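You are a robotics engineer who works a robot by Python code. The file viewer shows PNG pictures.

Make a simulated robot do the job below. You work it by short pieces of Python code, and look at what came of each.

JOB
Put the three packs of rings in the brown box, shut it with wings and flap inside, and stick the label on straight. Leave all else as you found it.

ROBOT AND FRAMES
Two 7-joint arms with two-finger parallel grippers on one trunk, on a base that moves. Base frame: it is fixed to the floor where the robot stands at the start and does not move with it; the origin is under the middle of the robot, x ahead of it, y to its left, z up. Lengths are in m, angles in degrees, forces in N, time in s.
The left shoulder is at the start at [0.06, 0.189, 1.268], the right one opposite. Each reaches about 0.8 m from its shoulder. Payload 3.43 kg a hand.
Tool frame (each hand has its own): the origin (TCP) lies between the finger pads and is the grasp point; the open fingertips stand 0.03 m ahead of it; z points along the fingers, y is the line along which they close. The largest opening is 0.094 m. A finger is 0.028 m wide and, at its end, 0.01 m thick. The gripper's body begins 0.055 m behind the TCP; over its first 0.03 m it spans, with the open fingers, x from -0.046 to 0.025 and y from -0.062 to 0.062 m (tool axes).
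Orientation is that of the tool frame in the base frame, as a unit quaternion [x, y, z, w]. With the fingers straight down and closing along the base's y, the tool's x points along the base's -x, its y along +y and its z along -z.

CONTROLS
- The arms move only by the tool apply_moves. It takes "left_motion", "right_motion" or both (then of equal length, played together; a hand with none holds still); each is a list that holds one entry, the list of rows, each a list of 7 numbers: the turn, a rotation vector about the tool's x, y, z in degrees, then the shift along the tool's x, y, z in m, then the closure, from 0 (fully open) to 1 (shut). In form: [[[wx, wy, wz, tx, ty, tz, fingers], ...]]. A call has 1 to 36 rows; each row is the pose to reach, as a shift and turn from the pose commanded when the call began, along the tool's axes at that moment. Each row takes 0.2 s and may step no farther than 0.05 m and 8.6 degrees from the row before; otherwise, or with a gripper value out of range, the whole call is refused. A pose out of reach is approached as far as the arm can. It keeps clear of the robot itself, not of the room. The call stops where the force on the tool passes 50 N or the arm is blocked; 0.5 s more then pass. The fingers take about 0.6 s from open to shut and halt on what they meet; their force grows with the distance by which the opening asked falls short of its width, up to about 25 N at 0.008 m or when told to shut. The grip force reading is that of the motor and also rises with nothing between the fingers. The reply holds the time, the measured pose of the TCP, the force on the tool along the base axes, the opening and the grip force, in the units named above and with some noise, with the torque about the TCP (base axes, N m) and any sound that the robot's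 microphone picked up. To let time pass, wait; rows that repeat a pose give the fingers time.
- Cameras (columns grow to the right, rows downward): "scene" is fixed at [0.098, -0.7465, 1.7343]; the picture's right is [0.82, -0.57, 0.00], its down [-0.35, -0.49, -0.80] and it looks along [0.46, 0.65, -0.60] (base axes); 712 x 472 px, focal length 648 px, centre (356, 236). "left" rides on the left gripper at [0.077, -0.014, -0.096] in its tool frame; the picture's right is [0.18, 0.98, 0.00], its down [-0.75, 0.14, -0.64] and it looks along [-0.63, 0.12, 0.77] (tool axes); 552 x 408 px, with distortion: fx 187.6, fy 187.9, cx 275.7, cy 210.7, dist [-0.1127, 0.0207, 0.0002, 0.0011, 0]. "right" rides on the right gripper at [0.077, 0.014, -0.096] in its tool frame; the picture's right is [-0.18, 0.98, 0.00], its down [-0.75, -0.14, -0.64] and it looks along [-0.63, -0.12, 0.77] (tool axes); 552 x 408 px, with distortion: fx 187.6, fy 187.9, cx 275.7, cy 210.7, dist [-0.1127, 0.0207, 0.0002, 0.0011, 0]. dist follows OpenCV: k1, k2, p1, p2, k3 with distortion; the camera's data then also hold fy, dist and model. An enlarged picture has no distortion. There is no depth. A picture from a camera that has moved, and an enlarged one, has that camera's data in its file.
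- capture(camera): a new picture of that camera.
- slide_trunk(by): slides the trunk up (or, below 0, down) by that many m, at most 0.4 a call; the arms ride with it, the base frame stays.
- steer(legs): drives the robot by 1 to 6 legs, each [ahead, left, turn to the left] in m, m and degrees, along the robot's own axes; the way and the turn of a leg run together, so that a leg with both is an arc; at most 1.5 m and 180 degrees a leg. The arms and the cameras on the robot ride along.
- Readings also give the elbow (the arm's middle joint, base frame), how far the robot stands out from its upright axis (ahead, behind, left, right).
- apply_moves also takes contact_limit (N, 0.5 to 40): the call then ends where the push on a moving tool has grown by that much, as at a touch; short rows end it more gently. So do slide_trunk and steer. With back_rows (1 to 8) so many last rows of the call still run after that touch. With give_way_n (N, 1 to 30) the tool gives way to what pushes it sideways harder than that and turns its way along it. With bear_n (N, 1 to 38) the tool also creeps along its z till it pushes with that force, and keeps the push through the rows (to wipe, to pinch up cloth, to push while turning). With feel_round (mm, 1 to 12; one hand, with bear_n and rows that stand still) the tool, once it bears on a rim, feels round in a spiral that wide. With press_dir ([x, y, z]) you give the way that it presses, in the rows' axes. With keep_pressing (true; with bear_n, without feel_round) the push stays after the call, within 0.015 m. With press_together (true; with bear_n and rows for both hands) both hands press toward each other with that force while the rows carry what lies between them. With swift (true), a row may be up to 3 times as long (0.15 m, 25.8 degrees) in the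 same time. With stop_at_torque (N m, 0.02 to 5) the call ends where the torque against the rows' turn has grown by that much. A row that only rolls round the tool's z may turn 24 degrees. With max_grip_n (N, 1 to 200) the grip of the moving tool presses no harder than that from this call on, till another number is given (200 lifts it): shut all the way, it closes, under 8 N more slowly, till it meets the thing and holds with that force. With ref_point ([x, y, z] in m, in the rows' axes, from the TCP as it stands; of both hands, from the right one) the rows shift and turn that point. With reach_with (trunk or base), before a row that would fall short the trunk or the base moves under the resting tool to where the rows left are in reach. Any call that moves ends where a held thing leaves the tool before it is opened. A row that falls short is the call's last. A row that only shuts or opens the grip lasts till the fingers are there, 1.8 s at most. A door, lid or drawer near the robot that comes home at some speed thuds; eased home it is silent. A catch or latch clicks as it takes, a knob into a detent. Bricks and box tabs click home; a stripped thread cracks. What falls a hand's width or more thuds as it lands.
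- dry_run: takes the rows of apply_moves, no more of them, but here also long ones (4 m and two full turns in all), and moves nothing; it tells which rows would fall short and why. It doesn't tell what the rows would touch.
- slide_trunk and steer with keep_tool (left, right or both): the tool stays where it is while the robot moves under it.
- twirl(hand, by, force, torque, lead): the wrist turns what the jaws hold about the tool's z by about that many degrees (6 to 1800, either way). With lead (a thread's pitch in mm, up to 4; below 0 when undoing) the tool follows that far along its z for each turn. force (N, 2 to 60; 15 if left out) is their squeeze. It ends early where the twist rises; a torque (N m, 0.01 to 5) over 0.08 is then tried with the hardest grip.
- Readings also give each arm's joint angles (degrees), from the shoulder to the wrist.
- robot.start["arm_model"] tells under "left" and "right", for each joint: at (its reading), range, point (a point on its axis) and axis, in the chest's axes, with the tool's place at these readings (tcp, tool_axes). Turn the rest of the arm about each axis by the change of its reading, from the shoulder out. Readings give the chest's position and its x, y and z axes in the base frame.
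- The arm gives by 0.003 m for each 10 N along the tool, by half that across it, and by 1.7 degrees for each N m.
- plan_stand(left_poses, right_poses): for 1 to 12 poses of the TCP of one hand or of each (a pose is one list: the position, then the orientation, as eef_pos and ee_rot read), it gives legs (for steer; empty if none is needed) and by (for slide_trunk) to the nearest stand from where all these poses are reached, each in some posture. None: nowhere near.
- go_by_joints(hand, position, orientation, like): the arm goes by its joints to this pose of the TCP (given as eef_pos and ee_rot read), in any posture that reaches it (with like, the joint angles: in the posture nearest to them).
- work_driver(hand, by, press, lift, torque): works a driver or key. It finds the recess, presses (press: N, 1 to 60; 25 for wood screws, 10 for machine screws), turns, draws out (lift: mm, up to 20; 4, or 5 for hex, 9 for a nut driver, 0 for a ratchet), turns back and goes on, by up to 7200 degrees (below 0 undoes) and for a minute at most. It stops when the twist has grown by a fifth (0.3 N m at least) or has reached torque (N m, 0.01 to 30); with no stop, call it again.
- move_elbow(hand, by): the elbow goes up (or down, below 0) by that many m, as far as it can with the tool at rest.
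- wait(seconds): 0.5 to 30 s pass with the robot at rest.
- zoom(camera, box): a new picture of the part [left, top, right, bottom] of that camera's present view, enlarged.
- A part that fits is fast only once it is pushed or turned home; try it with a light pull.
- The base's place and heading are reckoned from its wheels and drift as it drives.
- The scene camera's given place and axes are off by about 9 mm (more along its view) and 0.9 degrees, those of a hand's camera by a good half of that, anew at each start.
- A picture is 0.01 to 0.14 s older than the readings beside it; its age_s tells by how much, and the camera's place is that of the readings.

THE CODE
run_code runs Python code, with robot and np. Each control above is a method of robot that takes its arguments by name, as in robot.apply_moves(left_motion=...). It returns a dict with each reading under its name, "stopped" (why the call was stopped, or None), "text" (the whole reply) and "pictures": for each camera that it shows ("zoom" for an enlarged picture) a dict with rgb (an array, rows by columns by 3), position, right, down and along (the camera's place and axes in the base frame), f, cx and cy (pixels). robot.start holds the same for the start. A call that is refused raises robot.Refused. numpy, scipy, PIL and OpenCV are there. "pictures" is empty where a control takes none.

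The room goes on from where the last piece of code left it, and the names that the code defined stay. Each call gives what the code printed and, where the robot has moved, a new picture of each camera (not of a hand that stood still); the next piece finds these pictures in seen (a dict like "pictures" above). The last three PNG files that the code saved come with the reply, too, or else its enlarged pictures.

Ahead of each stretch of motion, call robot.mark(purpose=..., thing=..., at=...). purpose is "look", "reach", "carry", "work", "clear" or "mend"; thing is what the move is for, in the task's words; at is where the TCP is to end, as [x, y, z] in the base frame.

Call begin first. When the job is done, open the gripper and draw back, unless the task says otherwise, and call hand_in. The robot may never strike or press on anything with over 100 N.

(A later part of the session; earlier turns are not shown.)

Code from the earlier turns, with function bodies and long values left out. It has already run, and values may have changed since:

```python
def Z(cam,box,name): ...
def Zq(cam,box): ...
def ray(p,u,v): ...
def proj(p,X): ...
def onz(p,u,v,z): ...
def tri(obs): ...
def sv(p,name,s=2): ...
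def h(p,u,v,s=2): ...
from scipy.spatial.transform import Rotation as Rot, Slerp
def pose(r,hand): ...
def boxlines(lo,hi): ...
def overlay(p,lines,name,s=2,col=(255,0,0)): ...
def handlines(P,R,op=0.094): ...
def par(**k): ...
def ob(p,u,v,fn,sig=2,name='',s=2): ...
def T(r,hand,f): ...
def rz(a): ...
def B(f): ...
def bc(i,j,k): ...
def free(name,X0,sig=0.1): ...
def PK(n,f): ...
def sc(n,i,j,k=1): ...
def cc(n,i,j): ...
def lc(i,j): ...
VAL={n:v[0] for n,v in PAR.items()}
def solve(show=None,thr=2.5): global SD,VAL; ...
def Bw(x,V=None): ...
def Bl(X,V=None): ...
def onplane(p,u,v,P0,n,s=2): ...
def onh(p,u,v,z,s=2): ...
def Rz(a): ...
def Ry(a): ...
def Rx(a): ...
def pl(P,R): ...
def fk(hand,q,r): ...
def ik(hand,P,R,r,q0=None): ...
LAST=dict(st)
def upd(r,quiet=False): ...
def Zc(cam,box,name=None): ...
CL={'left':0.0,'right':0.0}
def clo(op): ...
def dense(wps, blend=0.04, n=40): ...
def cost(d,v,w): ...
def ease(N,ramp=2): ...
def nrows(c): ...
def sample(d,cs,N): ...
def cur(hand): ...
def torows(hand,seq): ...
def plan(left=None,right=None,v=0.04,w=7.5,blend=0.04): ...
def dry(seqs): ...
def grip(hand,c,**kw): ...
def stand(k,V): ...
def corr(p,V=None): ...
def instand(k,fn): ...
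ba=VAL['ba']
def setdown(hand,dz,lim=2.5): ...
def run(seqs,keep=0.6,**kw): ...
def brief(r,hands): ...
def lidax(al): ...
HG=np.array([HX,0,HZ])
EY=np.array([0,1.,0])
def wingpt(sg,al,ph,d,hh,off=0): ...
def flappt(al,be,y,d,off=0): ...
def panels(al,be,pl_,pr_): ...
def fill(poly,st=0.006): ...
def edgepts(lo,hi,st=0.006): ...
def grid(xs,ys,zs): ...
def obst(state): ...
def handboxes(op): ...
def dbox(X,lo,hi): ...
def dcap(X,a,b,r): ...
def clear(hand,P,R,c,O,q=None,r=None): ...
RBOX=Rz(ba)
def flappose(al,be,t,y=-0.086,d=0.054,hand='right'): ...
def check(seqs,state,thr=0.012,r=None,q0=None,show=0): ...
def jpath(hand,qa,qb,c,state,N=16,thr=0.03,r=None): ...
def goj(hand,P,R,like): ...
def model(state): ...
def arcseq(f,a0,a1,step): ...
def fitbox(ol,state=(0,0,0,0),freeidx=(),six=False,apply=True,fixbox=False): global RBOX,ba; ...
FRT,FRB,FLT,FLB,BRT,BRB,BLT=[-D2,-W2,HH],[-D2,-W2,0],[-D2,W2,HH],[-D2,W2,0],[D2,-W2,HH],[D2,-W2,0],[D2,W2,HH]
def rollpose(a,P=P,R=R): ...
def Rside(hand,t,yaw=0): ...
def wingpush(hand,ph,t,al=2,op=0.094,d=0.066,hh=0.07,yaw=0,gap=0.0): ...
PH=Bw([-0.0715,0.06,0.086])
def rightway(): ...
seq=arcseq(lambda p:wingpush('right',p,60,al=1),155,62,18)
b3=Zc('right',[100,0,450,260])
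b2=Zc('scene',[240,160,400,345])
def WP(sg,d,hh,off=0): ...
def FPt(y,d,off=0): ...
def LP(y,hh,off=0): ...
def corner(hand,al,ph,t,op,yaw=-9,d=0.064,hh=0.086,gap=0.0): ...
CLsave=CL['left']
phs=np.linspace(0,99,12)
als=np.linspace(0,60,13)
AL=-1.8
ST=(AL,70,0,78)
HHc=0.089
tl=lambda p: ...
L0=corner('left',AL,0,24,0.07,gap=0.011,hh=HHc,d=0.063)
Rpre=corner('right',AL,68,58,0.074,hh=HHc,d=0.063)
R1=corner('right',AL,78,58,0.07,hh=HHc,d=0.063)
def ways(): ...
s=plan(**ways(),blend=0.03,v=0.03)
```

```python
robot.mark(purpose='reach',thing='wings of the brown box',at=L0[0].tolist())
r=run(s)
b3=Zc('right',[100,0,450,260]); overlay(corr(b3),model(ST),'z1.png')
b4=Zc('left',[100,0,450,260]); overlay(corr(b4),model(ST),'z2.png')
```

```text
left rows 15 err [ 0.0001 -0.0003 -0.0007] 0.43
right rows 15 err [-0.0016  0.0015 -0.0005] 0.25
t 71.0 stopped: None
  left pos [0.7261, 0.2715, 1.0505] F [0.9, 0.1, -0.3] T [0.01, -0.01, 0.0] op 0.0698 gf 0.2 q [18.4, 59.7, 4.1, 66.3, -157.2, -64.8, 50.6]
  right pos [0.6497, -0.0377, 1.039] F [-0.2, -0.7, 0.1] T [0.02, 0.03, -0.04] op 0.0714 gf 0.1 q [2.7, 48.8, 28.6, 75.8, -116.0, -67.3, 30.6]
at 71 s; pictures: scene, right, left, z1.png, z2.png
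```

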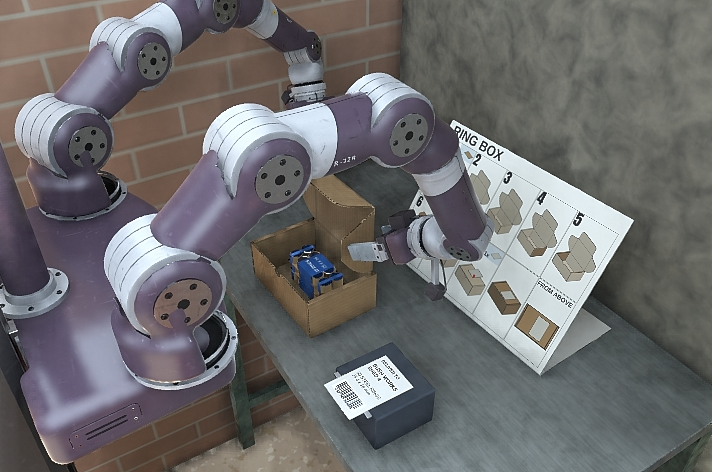

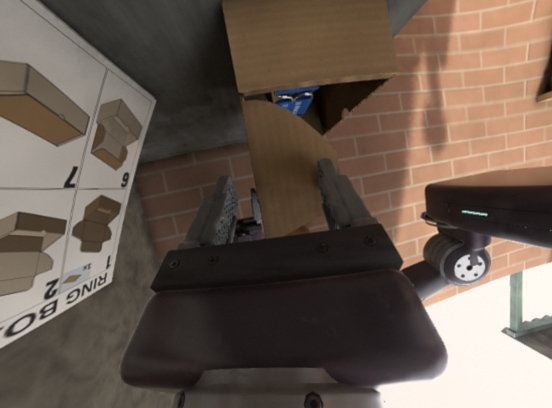

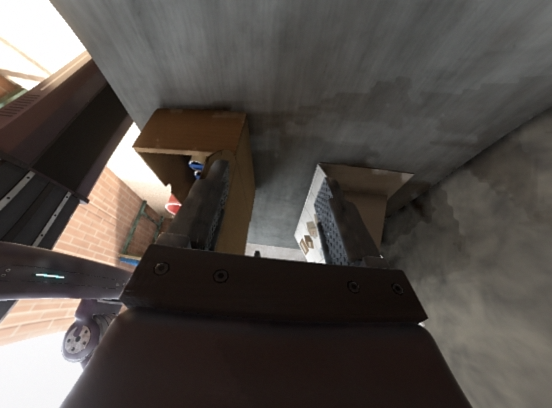

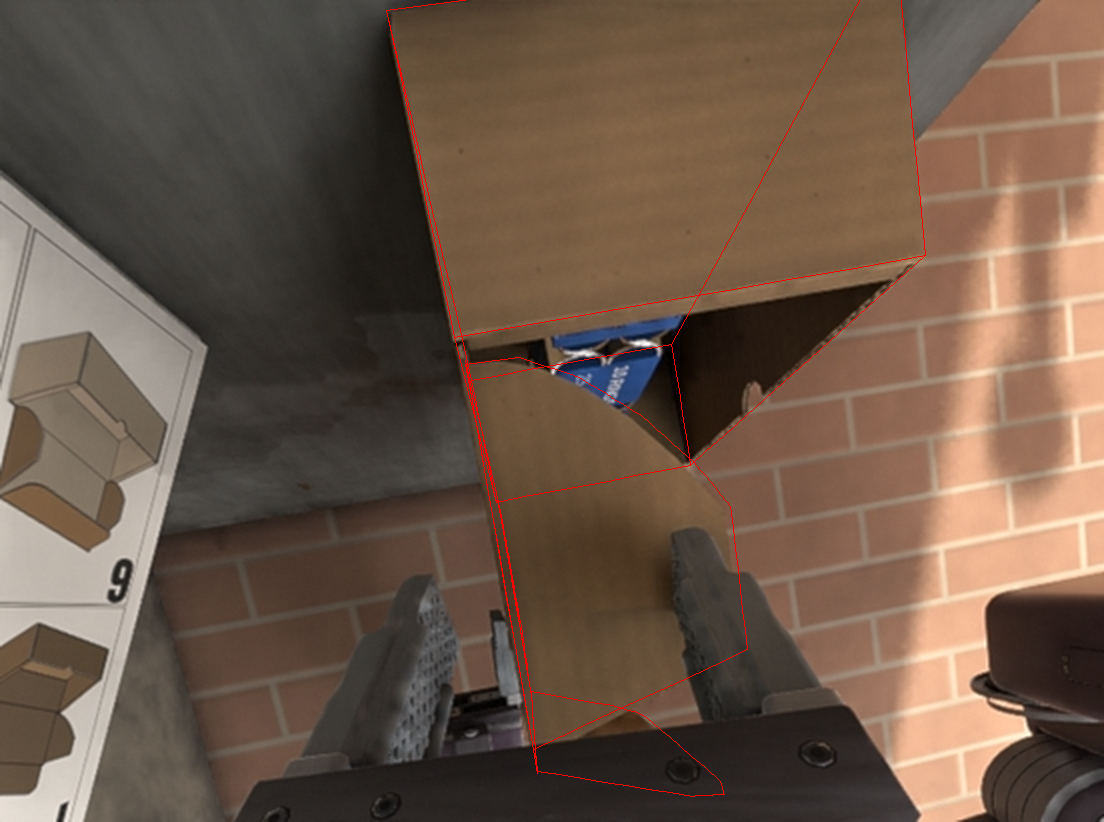

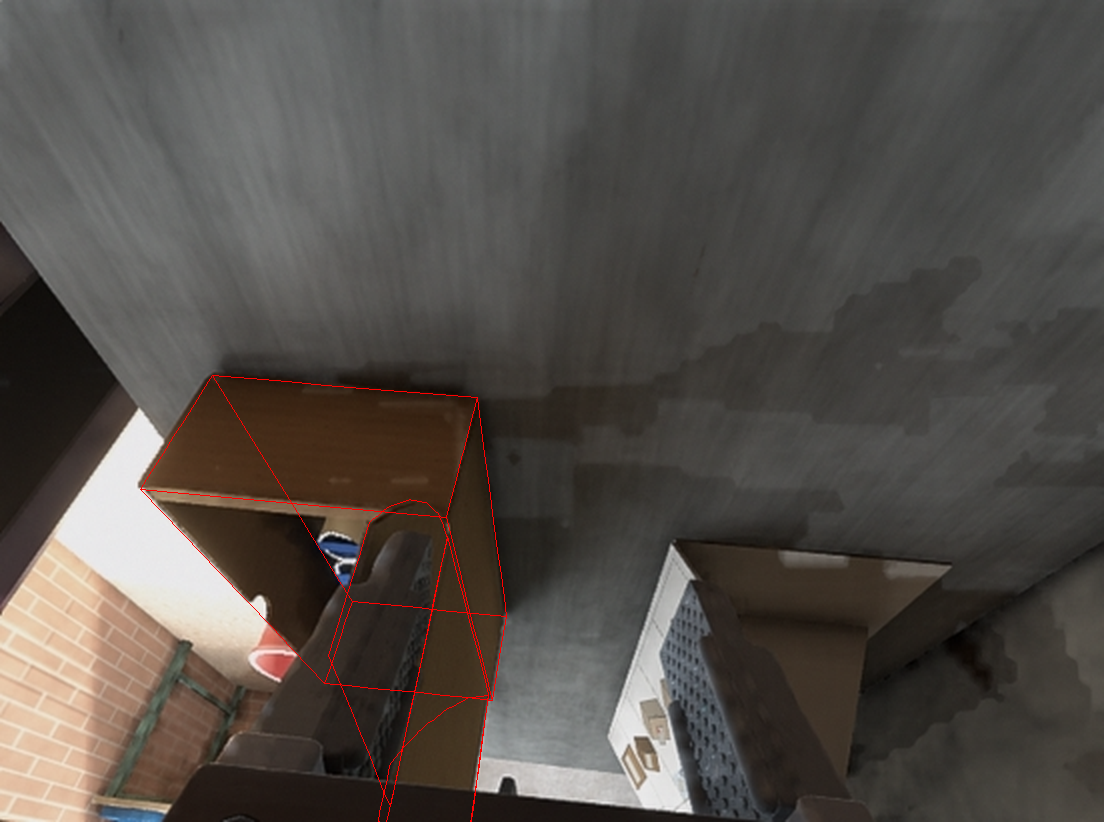

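```python
kw=dict(hh=HHc,d=0.063)
sL=arcseq(lambda p:corner('left',AL,max(p,0),tl(p),0.07,gap=max(-p,0)*0.0011,**kw),-10,100,10)
sR=arcseq(lambda p:corner('right',AL,np.interp(p,[30,100],[79,100]),58,0.07,**kw),-10,100,10)
robot.mark(purpose='work',thing='wings of the brown box',at=sL[-1][0].tolist())
r=run({'left':sL,'right':sR})
ST=(AL,70,100,100)
b3=Zc('right',[100,0,450,260]); overlay(corr(b3),model(ST),'z1.png')
b4=Zc('left',[100,0,450,260]); overlay(corr(b4),model(ST),'z2.png')
b2=Zc('scene',[240,160,400,345]); overlay(corr(b2),model(ST),'z3.png')
```

```text
left rows 13 err [-0.0001  0.0021 -0.0009] 0.27
right rows 13 err [-0.0001 -0.0001 -0.001 ] 0.29
t 74.1 stopped: None
  left pos [0.6519, 0.2093, 1.0414] F [0.6, 0.5, 1.5] T [-0.03, 0.06, 0.01] op 0.0696 gf 0.0 q [22.5, 57.1, 12.2, 77.9, -136.3, -73.6, 30.1]
  right pos [0.6509, -0.0172, 1.0385] F [0.2, -0.3, 0.2] T [-0.04, -0.03, 0.01] op 0.0714 gf 0.0 q [0.0, 48.7, 28.8, 75.8, -113.3, -66.2, 30.8]
at 74 s; pictures: scene, right, left, z1.png, z2.png, z3.png
```

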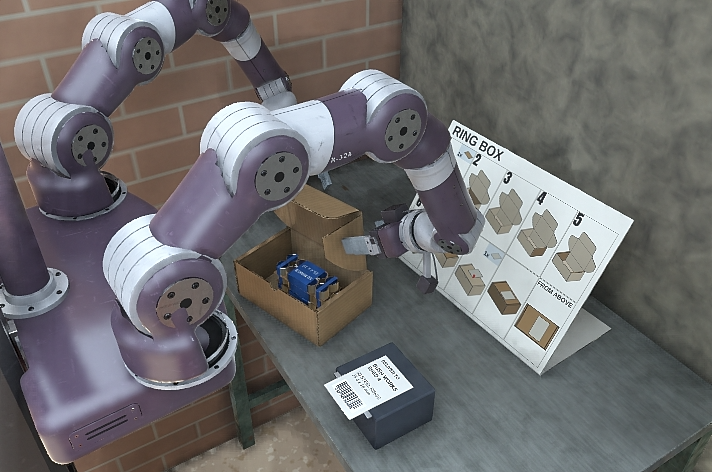

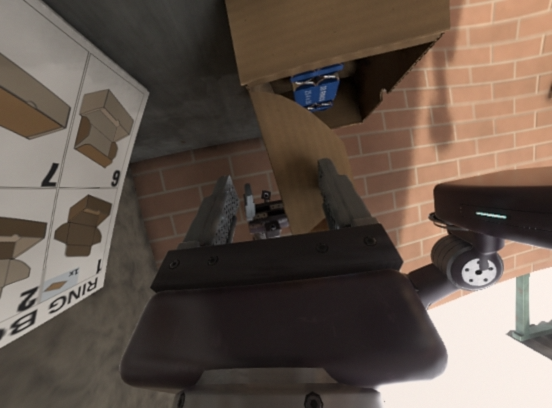

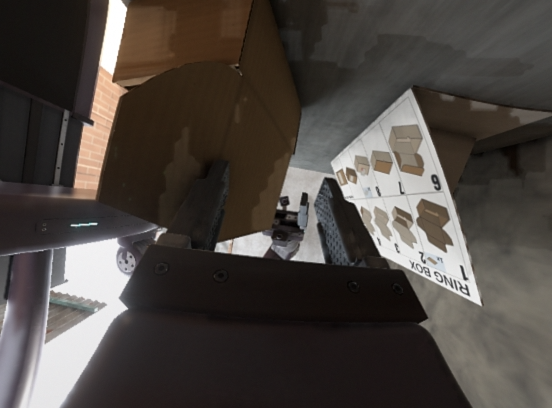

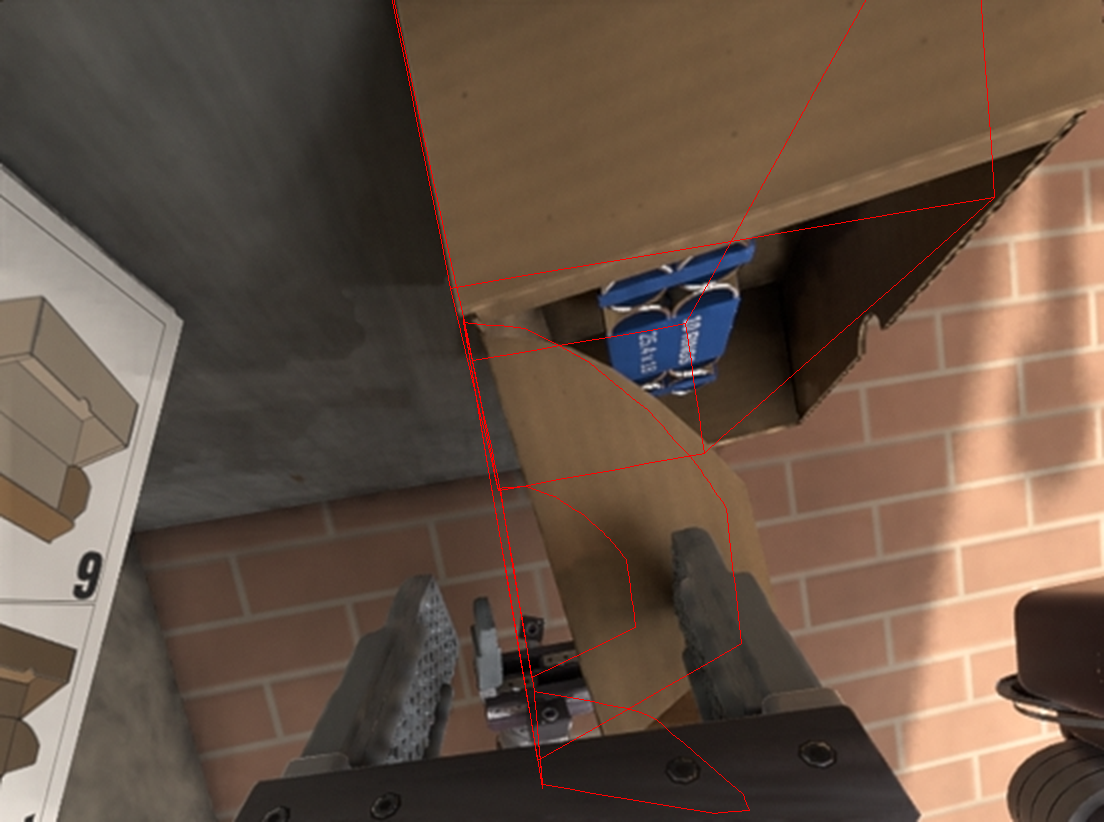

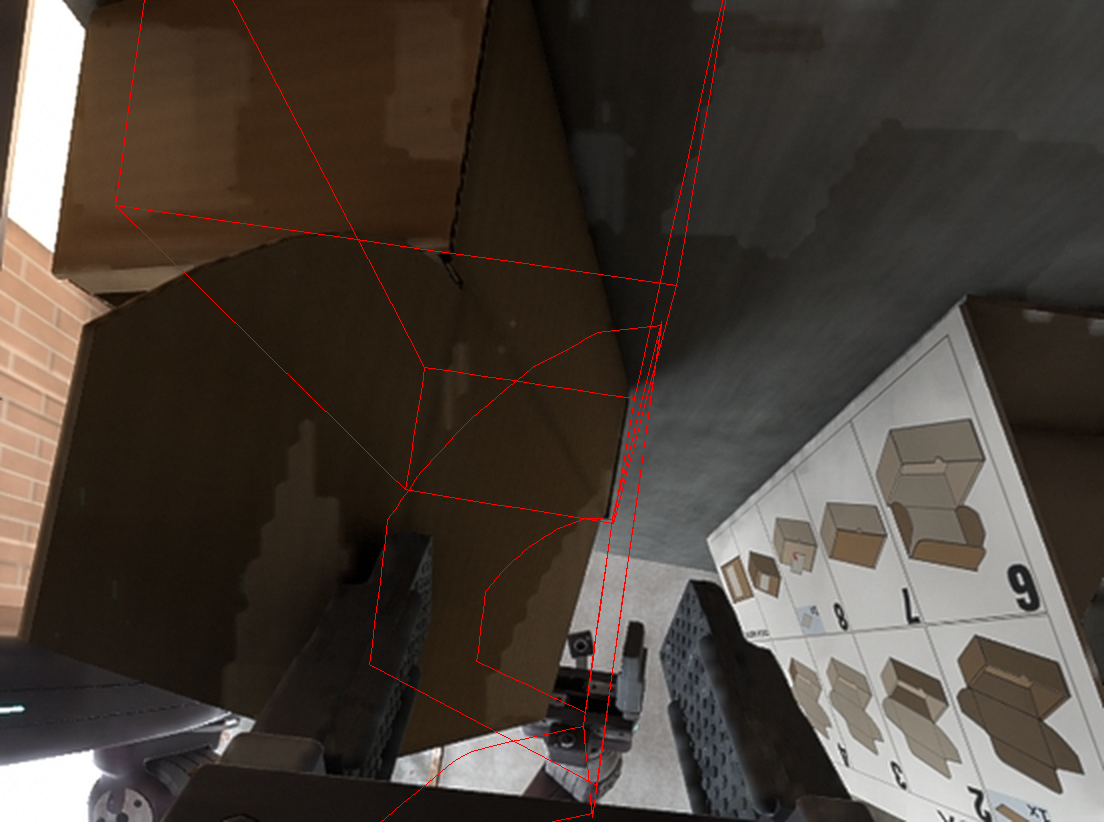

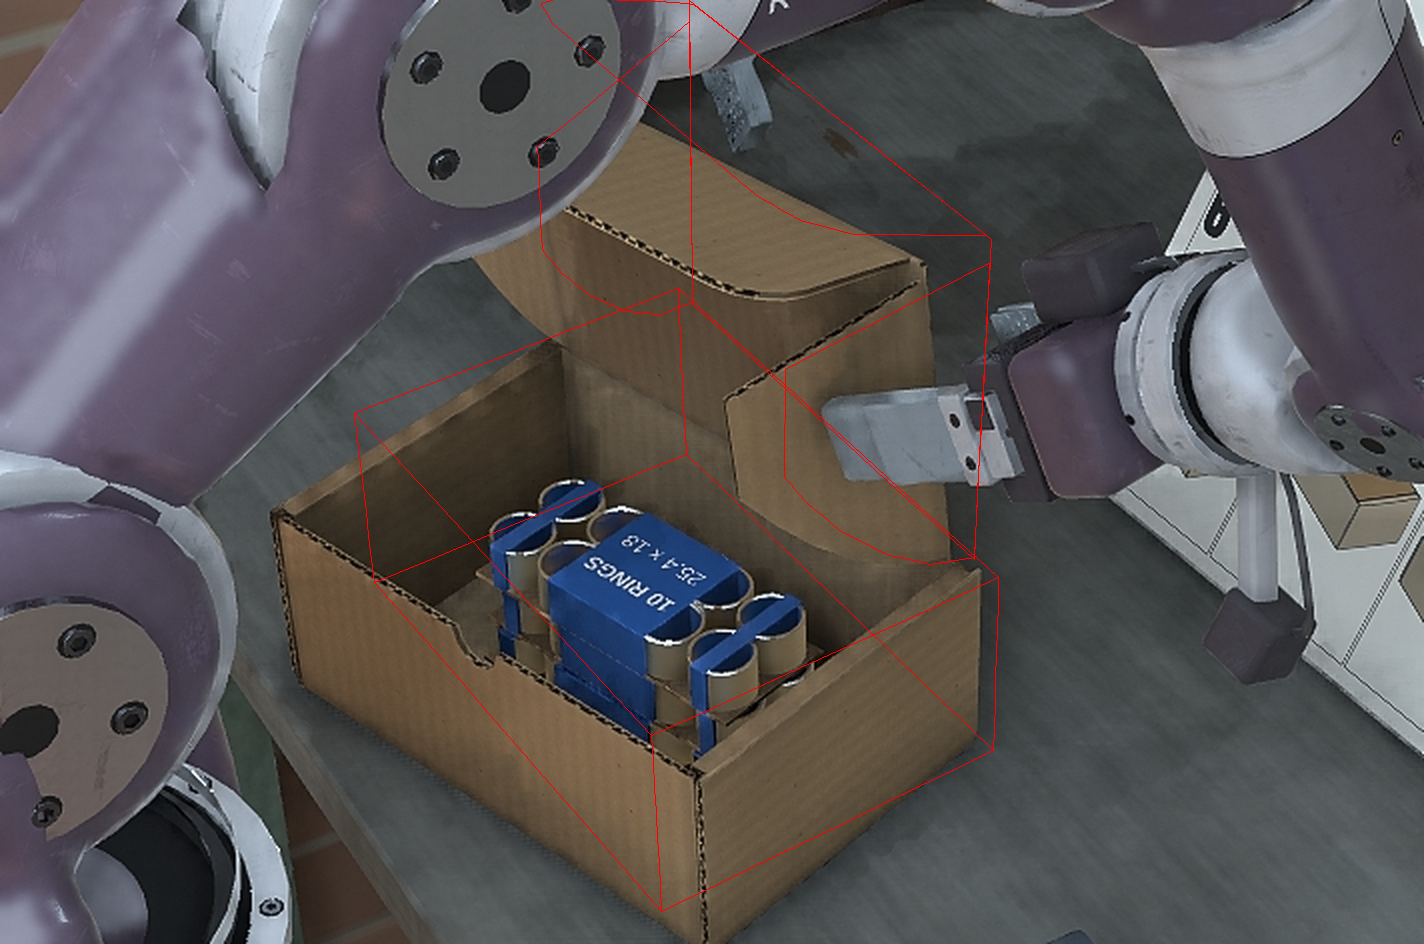

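```python
ol=[(b2,699,778,FRT),(b2,271,512,FLT),(b2,296,682,FLB),(b2,980,570,BRT),(b2,979,738,BRB),(b3,1112,100,FRT),(b3,800,425,FLT),(b3,457,313,BRT),(b4,54,275,FLT),(b4,453,250,BLT),(b4,630,385,BRB),
(b2,726,400,WP(-1,0.075,0.105)),(b2,738,505,WP(-1,0.075,0.06)),(b2,923,262,LP(-0.096,0.139)),(b2,750,294,FPt(-0.084,0.074)),(b3,748,487,WP(-1,0.075,0.06)),(b4,86,324,WP(1,0.075,0.06))]
x=fitbox(ol,state=(5,70,30,80),freeidx=(0,1,2,3)); ST=tuple(x[6:])
overlay(corr(b4),model(ST),'z2.png'); overlay(corr(b2),model(ST),'z3.png')
for hd in ('left','right'):
    P,R=pose(LAST,hd); print(hd,[Bl(P+R.apply([-0.010,y,0.025])) for y in (-0.04,0.04)])
print(Bw([FRB,FLB]))
```

```text
box [ 0.5634  0.0829 13.8798  0.      0.      0.    ] state [  6.3  69.1   5.1 116.7] res [[-0.0, 2.0], [-0.0, -4.0], [-1.0, -3.0], [-1.0, -1.0], [-4.0, 3.0], [-4.0, -8.0], [3.0, -3.0], [8.0, -7.0], [7.0, 2.0], [1.0, -2.0], [2.0, 7.0], [-1.0, 1.0], [0.0, -7.0], [1.0, -4.0], [0.0, 0.0], [1.0, -10.0], [0.0, -5.0]]
left [array([0.0691, 0.0936, 0.1747]), array([0.1425, 0.062 , 0.1725])]
right [array([ 0.1031, -0.0954,  0.1724]), array([ 0.0234, -0.0881,  0.1748])]
[[ 0.5189 -0.0404  0.8604]
 [ 0.4666  0.1713  0.8604]]
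at 74 s; pictures: z2.png, z3.png
```

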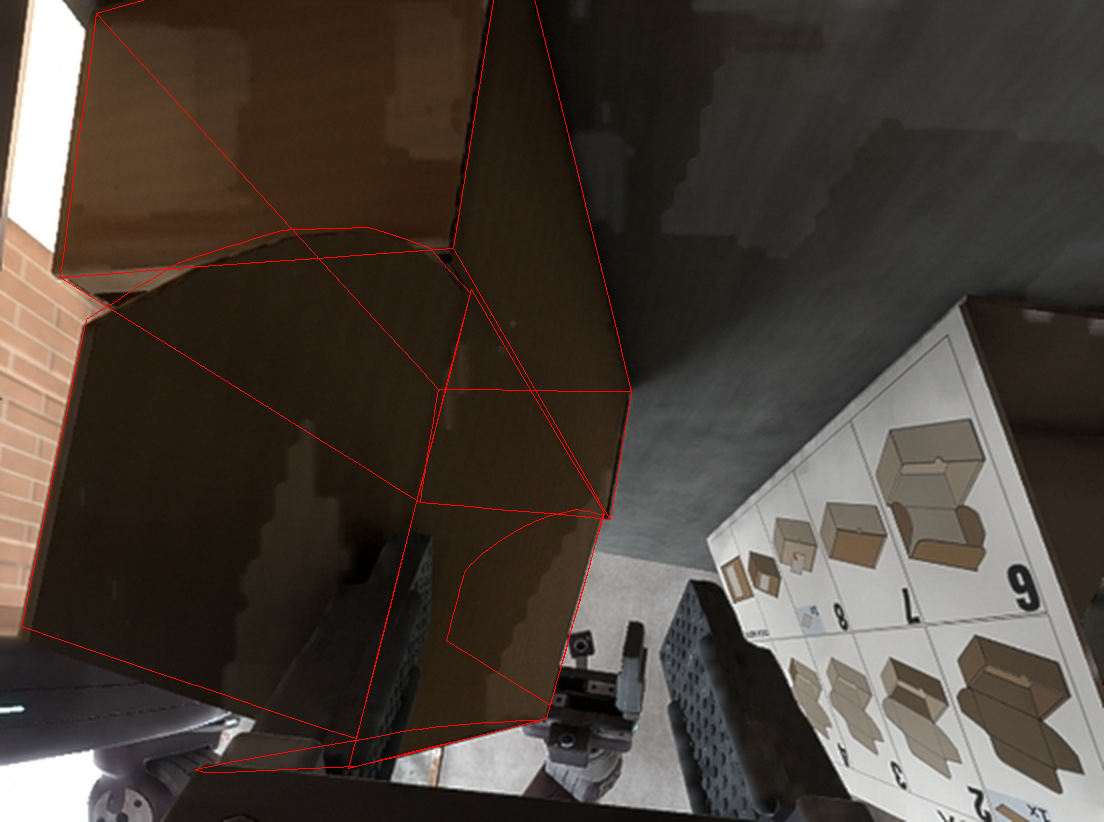

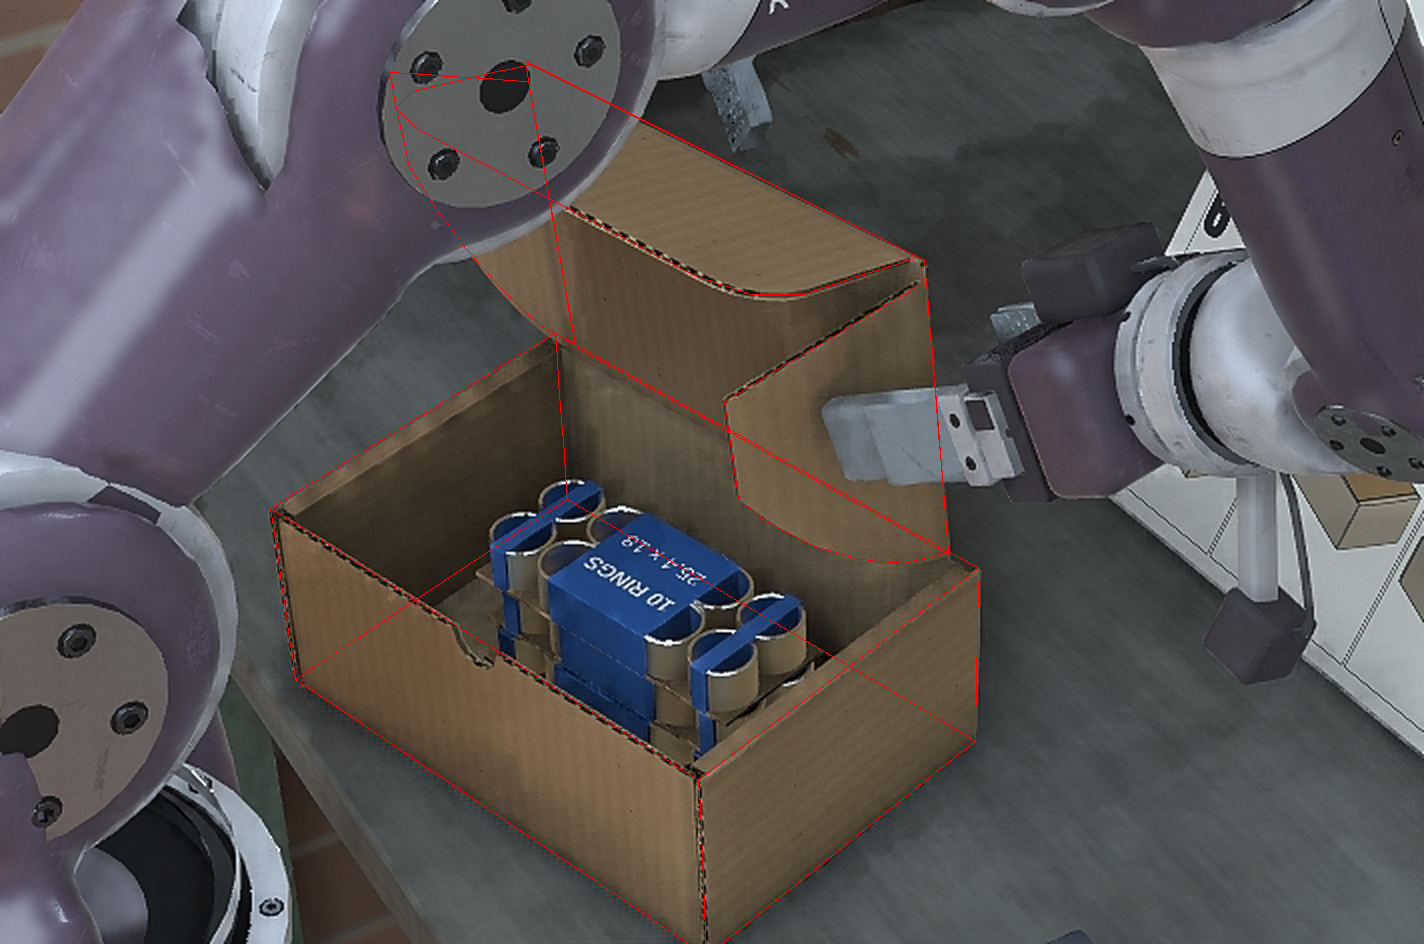

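```python
BOXNOW=(VAL['bx'],VAL['by'],VAL['ba']); BOXT=(0.586,0.093,-3.4)
def setbox(b):
    global ba,RBOX
    VAL['bx'],VAL['by'],VAL['ba']=b; ba=b[2]; RBOX=Rz(ba)
setbox(BOXT); L0=corner('left',2,0,24,0.07,gap=0.018,**kw); setbox(BOXNOW)
def squeeze(ph,al=5,extra=0.001):
    X=wingpt(-1,al,ph,0.051-0.0065*np.radians(ph),HHc,0.0065); dist=(X-HG)@lidax(al)[1]
    return corner('right',al,ph,58,dist+0.0065+extra-0.01,yaw=2,d=0.046,hh=HHc)
for ph in (117,135,150,166): p=squeeze(ph); print(ph,Bl(p[0]),0.094*(1-p[2]))
print(Bl(cur('right')[0]))
Pl=cur('left')[0]
s=plan(right=[squeeze(120,extra=0.006),squeeze(135,extra=0.003),squeeze(150,extra=0.002),squeeze(166,extra=0.002)],left=[(Pl+[0.045,0.015,0.003],Slerp([0,1],Rot.concatenate([cur('left')[1],L0[1]]))(0.5),None),L0],v=0.014,blend=0.03)
check({'left':s['left']},ST,0.02)
robot.mark(purpose='mend',thing='right wing of the brown box',at=s['right'][-1][0].tolist())
r=run(s)
b3=Zc('right',[100,0,450,260]); overlay(corr(b3),model((5,70,3,166)),'z1.png')
b2=Zc('scene',[230,160,400,355]); overlay(corr(b2),model((5,70,3,166)),'z3.png')
```

```text
117 [ 0.0476 -0.1119  0.1771] 0.03406573738024538
135 [ 0.051  -0.1025  0.1774] 0.02732911275646547
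150 [ 0.0546 -0.0968  0.1777] 0.020120685021126485
166 [ 0.0588 -0.0932  0.178 ] 0.011589040930237318
[ 0.061  -0.1181  0.1787]
left 10 rows; ikerr 0.0 qend [  17.   58.    5.   67. -156.  -62.   46.] maxstep [1. 0. 1. 1. 3. 2. 2.] tip-/lid:6@0 fin-/lid:13@0 tip-/wl:6@0 fin-/wl:10@0
left rows 10 err [ 0.0003  0.0013 -0.    ] 0.37
right rows 10 err [ 0.0007 -0.0003  0.    ] 0.27
t 76.5 stopped: None
  left pos [0.731, 0.2628, 1.0554] F [0.1, 0.1, 0.2] T [0.02, -0.04, 0.02] op 0.0697 gf 0.1 q [17.4, 57.0, 5.6, 68.1, -155.6, -61.9, 45.9]
  right pos [0.644, 0.0063, 1.0385] F [0.7, -1.6, 0.1] T [-0.01, 0.06, 0.03] op 0.0131 gf 2.9 q [-3.1, 46.9, 30.8, 76.8, -109.9, -64.2, 22.7]
at 76 s; pictures: scene, right, left, z1.png, z3.png
```

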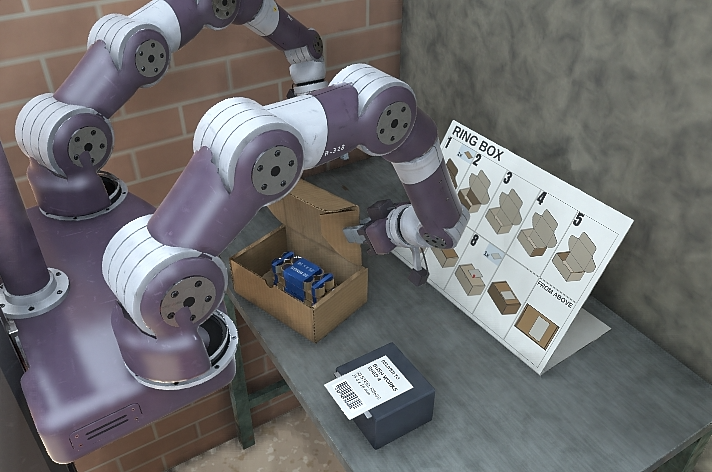

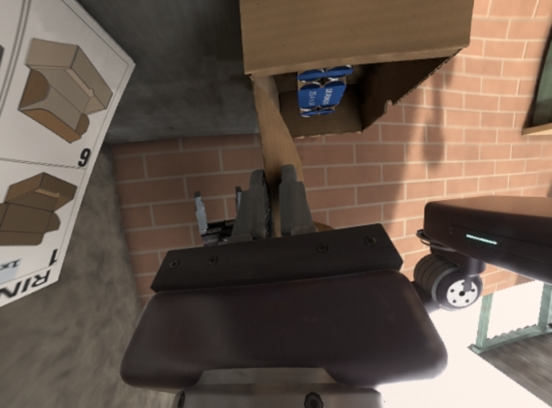

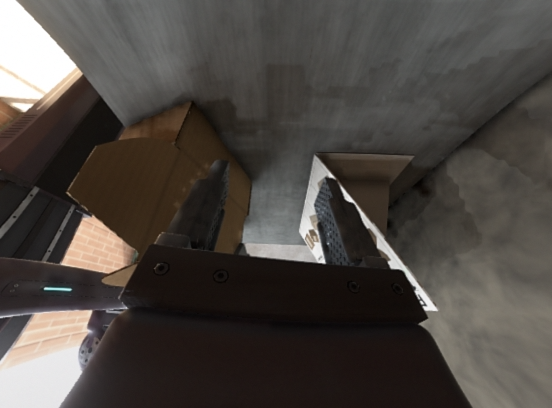

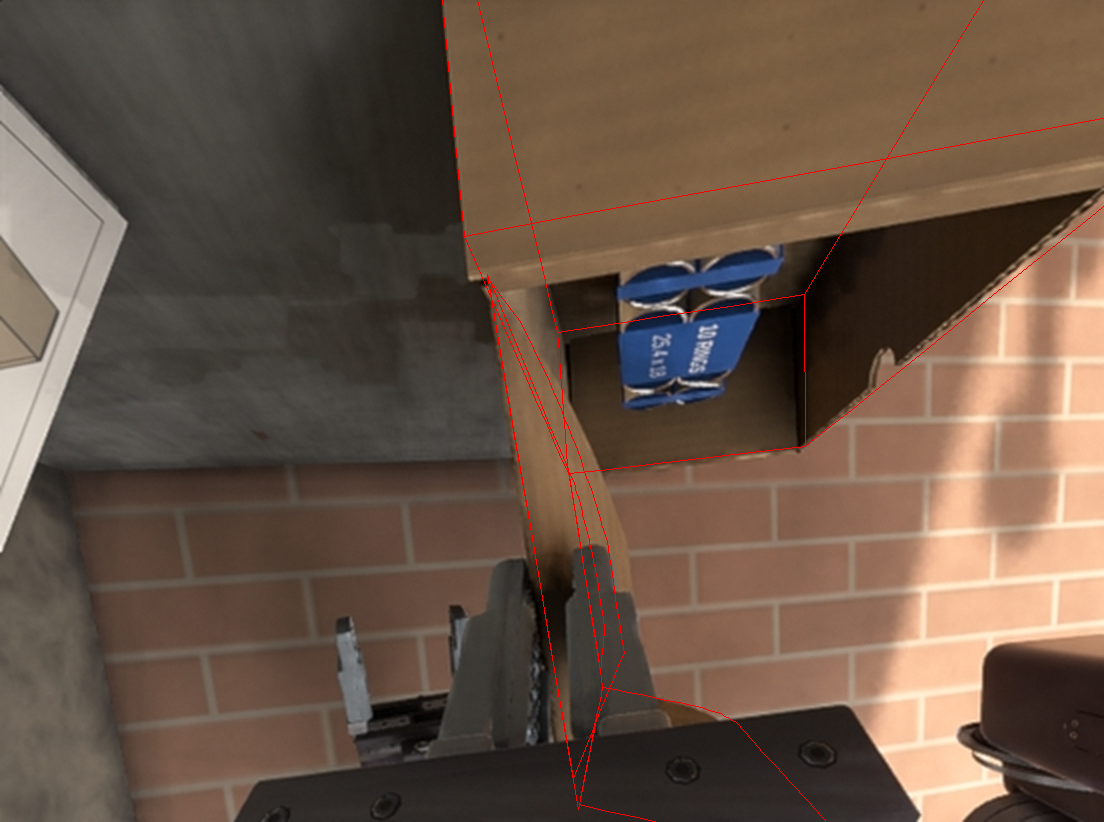

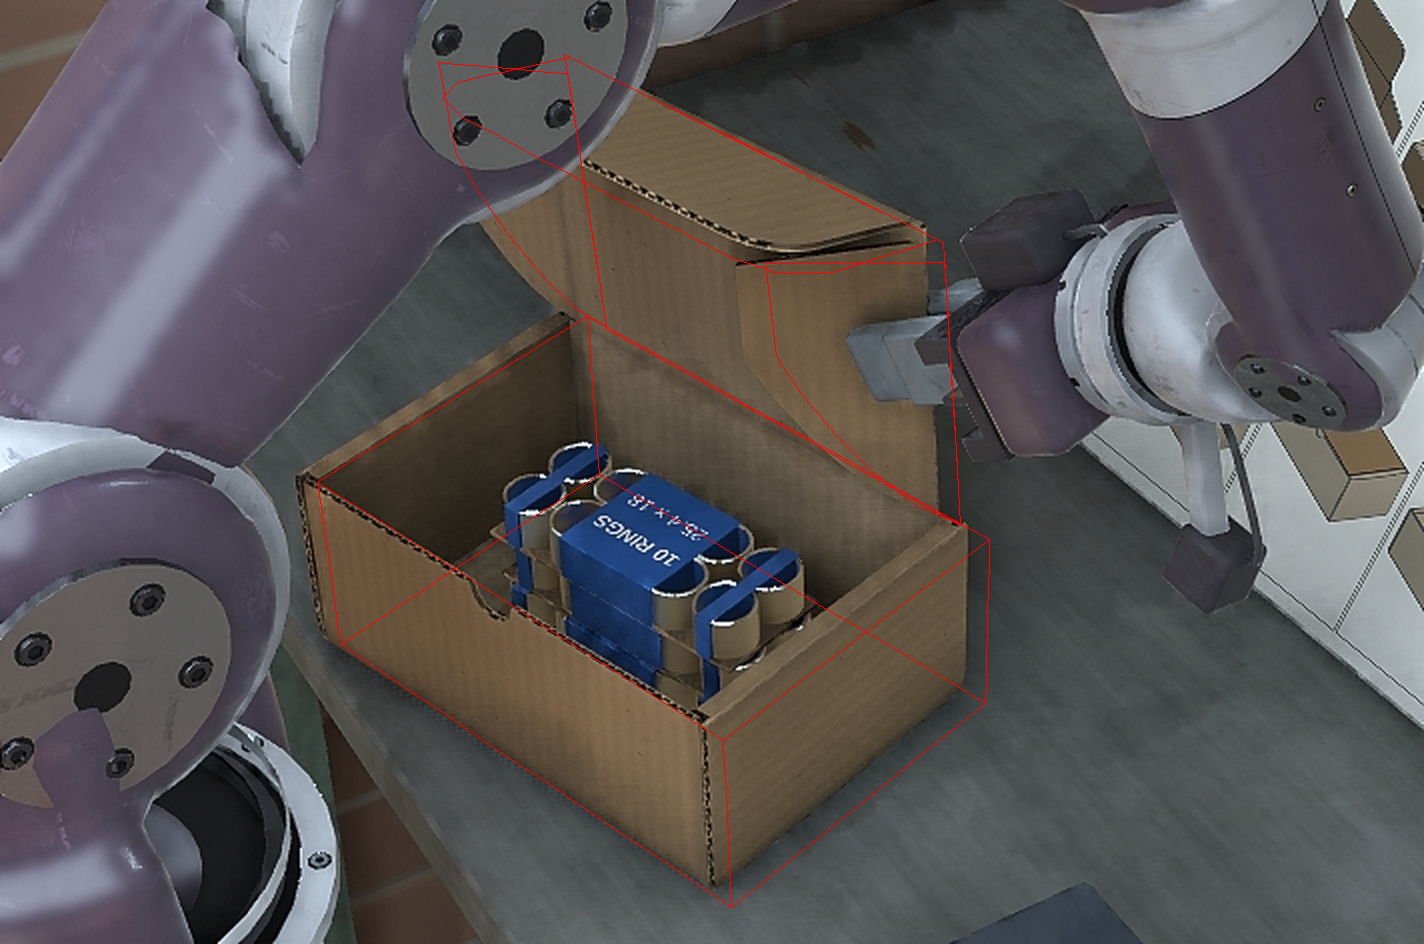

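```python
ol=[(b2,706,722,FRT),(b2,712,888,FRB),(b2,296,474,FLT),(b2,322,636,FLB),(b2,968,524,BRT),(b2,965,688,BRB),(b3,803,450,FLT),(b3,468,272,BRT),
(b2,736,265,WP(-1,0.075,0.105)),(b2,744,356,WP(-1,0.075,0.06)),(b2,924,223,LP(-0.096,0.139)),(b2,760,244,FPt(-0.084,0.074)),(b3,624,540,WP(-1,0.075,0.06))]
x=fitbox(ol,state=(5,70,3,160),freeidx=(0,1,3)); ST=tuple(x[6:]); BOXNOW=tuple(x[:3])
P,R=pose(LAST,'right'); print([Bl(P+R.apply([-0.010,y,0.025])) for y in (-0.0115,0.0115)],Bw(FLB))
```

```text
box [ 0.5611  0.094  14.7415  0.      0.      0.    ] state [  4.6  66.7   3.  159.1] res [[1.0, 2.0], [3.0, 3.0], [2.0, -1.0], [0.0, -1.0], [-0.0, -1.0], [0.0, -2.0], [-1.0, 1.0], [4.0, 2.0], [-1.0, -2.0], [1.0, -0.0], [-2.0, 1.0], [2.0, 0.0], [1.0, 1.0]]
[array([ 0.071 , -0.0801,  0.1745]), array([ 0.0481, -0.0789,  0.1726])] [0.463  0.1809 0.8604]
at 76 s; pictures: none, as the robot has not moved
```

```python
r=grip('right',clo(0.0078))
b2=Zc('scene',[230,160,400,355]); overlay(corr(b2),model((4.6,67,3,170)),'z3.png')
for t,y,z in ((42,-0.07,0.088),(48,-0.075,0.09),(52,-0.074,0.092)):
    setbox(BOXT)
    p=(Bw([-0.0715,y,z]),RBOX*Rside('right',t),clo(0.006))
    als=[0,25,30,35,41,46]
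    print(t,y,z); check({'right':[p]*len(als)},lambda i:(als[i],68,99,95),0.02)
setbox(BOXNOW)
```

```text
t 77.2 stopped: stopped in row 1 (right hand): the held thing left the tool; the commanded pose is now the measured one
  right pos [0.6438, 0.0061, 1.0385] F [1.13, -1.0, 0.91] T [0.02, -0.01, 0.02] op 0.0074 gf 2.5 q [-3.1, 46.8, 31.0, 76.9, -109.5, -64.1, 22.2]
42 -0.07 0.088
right 6 rows; ikerr 0.0 qend [-17.  32.  57.  93. -68. -43.  -2.] maxstep [0. 0. 0. 0. 0. 0. 0.] tip+/box:2@5 tip-/box:2@5 fin+/box:2@5 fin-/box:2@5 block/flap:-7@4 fin-/wr:-3@5 body/wr:-2@5 block/wr:13@1 wrist/flap:19@3 body/flap:4@5 body/lid:13@5 block/lid:18@5 fin+/flap:15@5 fin-/flap:19@5 fin+/wr:18@5
48 -0.075 0.09
right 6 rows; ikerr 0.0 qend [-13.  35.  57.  93. -70. -49.  -5.] maxstep [0. 0. 0. 0. 0. 0. 0.] tip+/box:2@5 tip-/box:2@5 fin+/box:2@5 fin-/box:2@5 cam/disp:14@0 body/wr:5@5 block/wr:20@5 fin-/wr:-3@5 block/flap:3@5 block/lid:20@5 body/flap:13@5 fin+/wr:18@5
52 -0.074 0.092
right 6 rows; ikerr 0.0 qend [-11.  37.  56.  92. -71. -54.  -7.] maxstep [0. 0. 0. 0. 0. 0. 0.] tip+/box:2@5 tip-/box:2@0 fin+/box:2@5 fin-/box:2@5 cam/disp:9@5 body/wr:8@5 fin-/wr:-3@5 block/flap:8@5 body/flap:15@5 fin+/wr:18@5
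at 77 s; pictures: scene, right, z3.png
```

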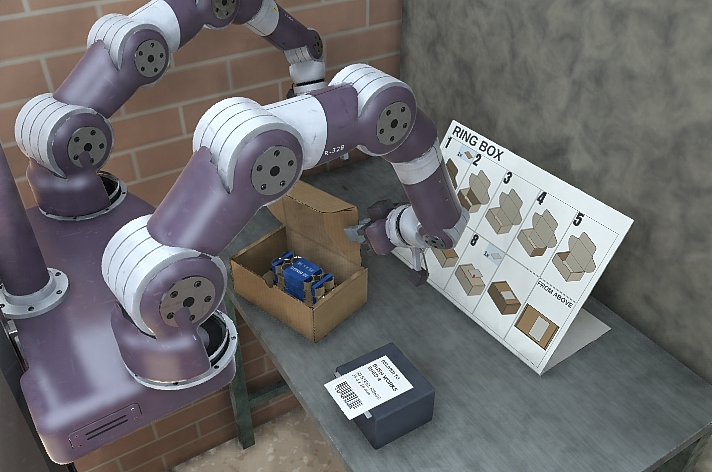

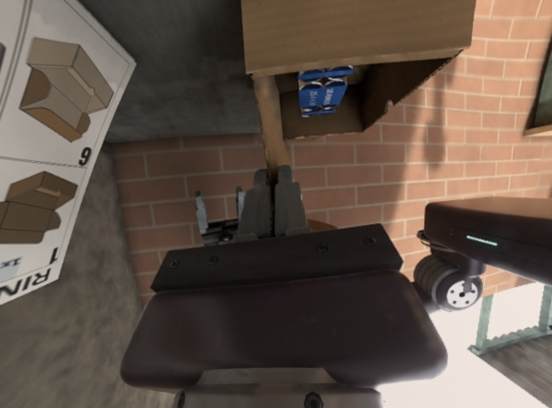

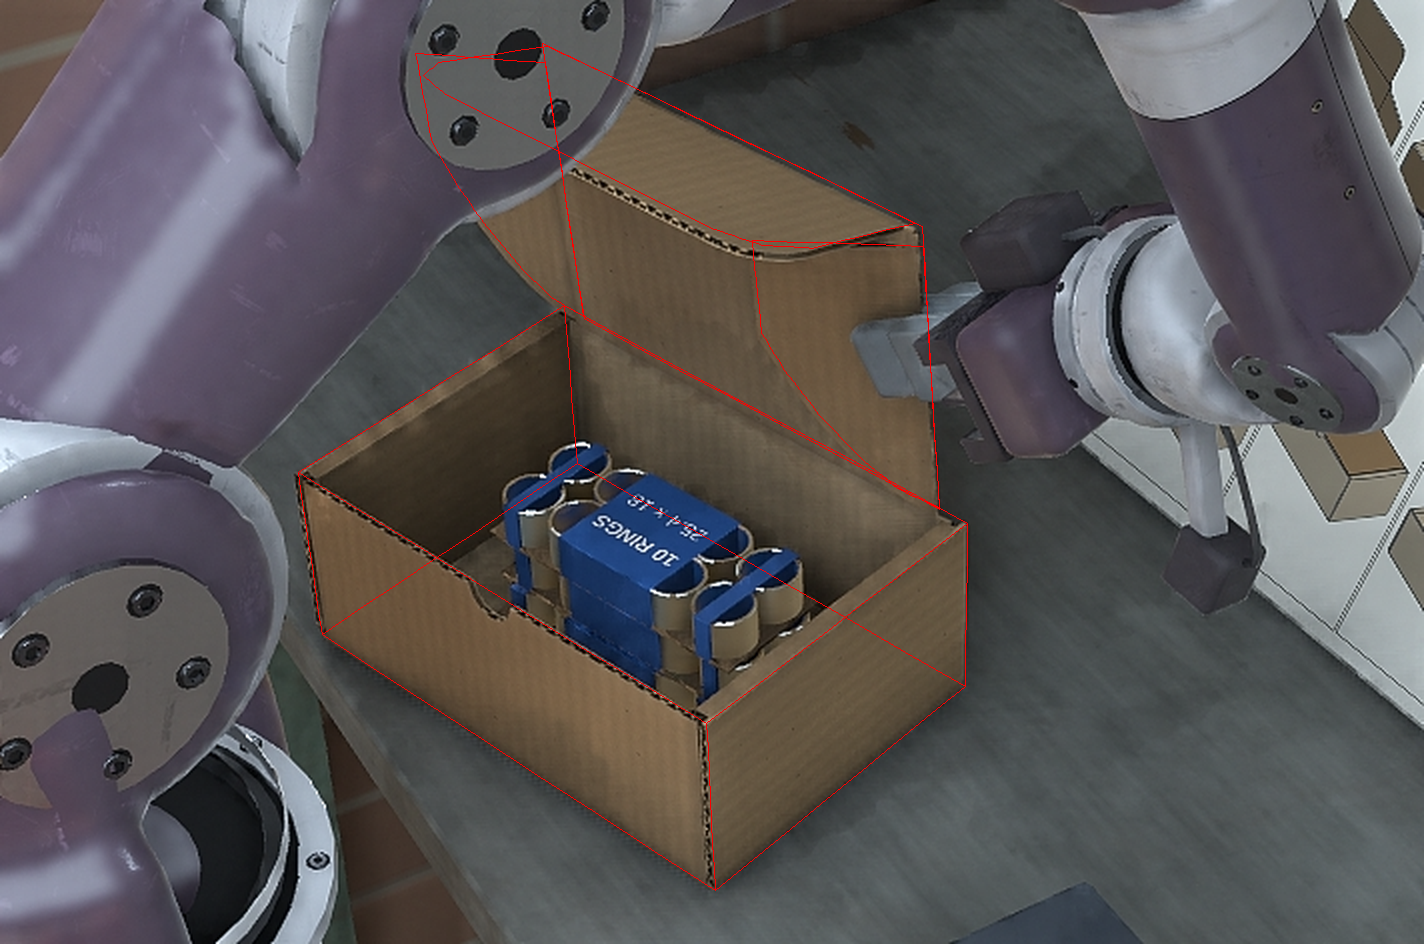

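```python
P,R=cur('right'); pb=Bl(P)
HP=[-0.0715,-0.072,0.09]
PHr=Bw(HP); RHr=RBOX*Rside('right',48)
s=plan(right=[(Bw(pb+[-0.007,-0.012,0]),R,clo(0.035)),(Bw(pb+[-0.012,-0.055,0]),R,clo(0.045)),(PHr-RHr.apply([0,0,0.085]),RHr,clo(0.032)),(PHr,None,clo(0.03))],blend=[0.005,0.02,0.025],v=0.025)
check(s,lambda i:(4,69,3,180 if i<3 else 88),0.015)
robot.mark(purpose='mend',thing='front wall of the brown box',at=PHr.tolist())
r=run(s)
ST=(3,69,3,92)
b3=Zc('right',[0,0,400,300]); overlay(corr(b3),model(ST),'z1.png')
b2=Zc('scene',[230,160,400,355]); overlay(corr(b2),model(ST),'z3.png')
```

```text
right 13 rows; ikerr 0.0 qend [ -9.  41.  48.  89. -98. -48.   3.] maxstep [3. 3. 2. 4. 5. 3. 3.] tip-/lid:-0@0 fin-/lid:1@0 tip-/wr:-0@0 fin-/wr:1@0 tip-/box:9@9 tip+/box:14@12 fin+/box:14@12 fin-/box:8@10 cam/disp:5@12
right rows 13 err [ 0.0005 -0.0016  0.0001] 0.32
t 80.3 stopped: None
  right pos [0.5107, 0.0046, 0.9505] F [0.1, -0.2, 0.0] T [0.01, 0.01, -0.02] op 0.0287 gf 0.0 q [-8.9, 40.7, 47.8, 89.6, -97.4, -48.1, 2.1]
at 80 s; pictures: scene, right, z1.png, z3.png
```

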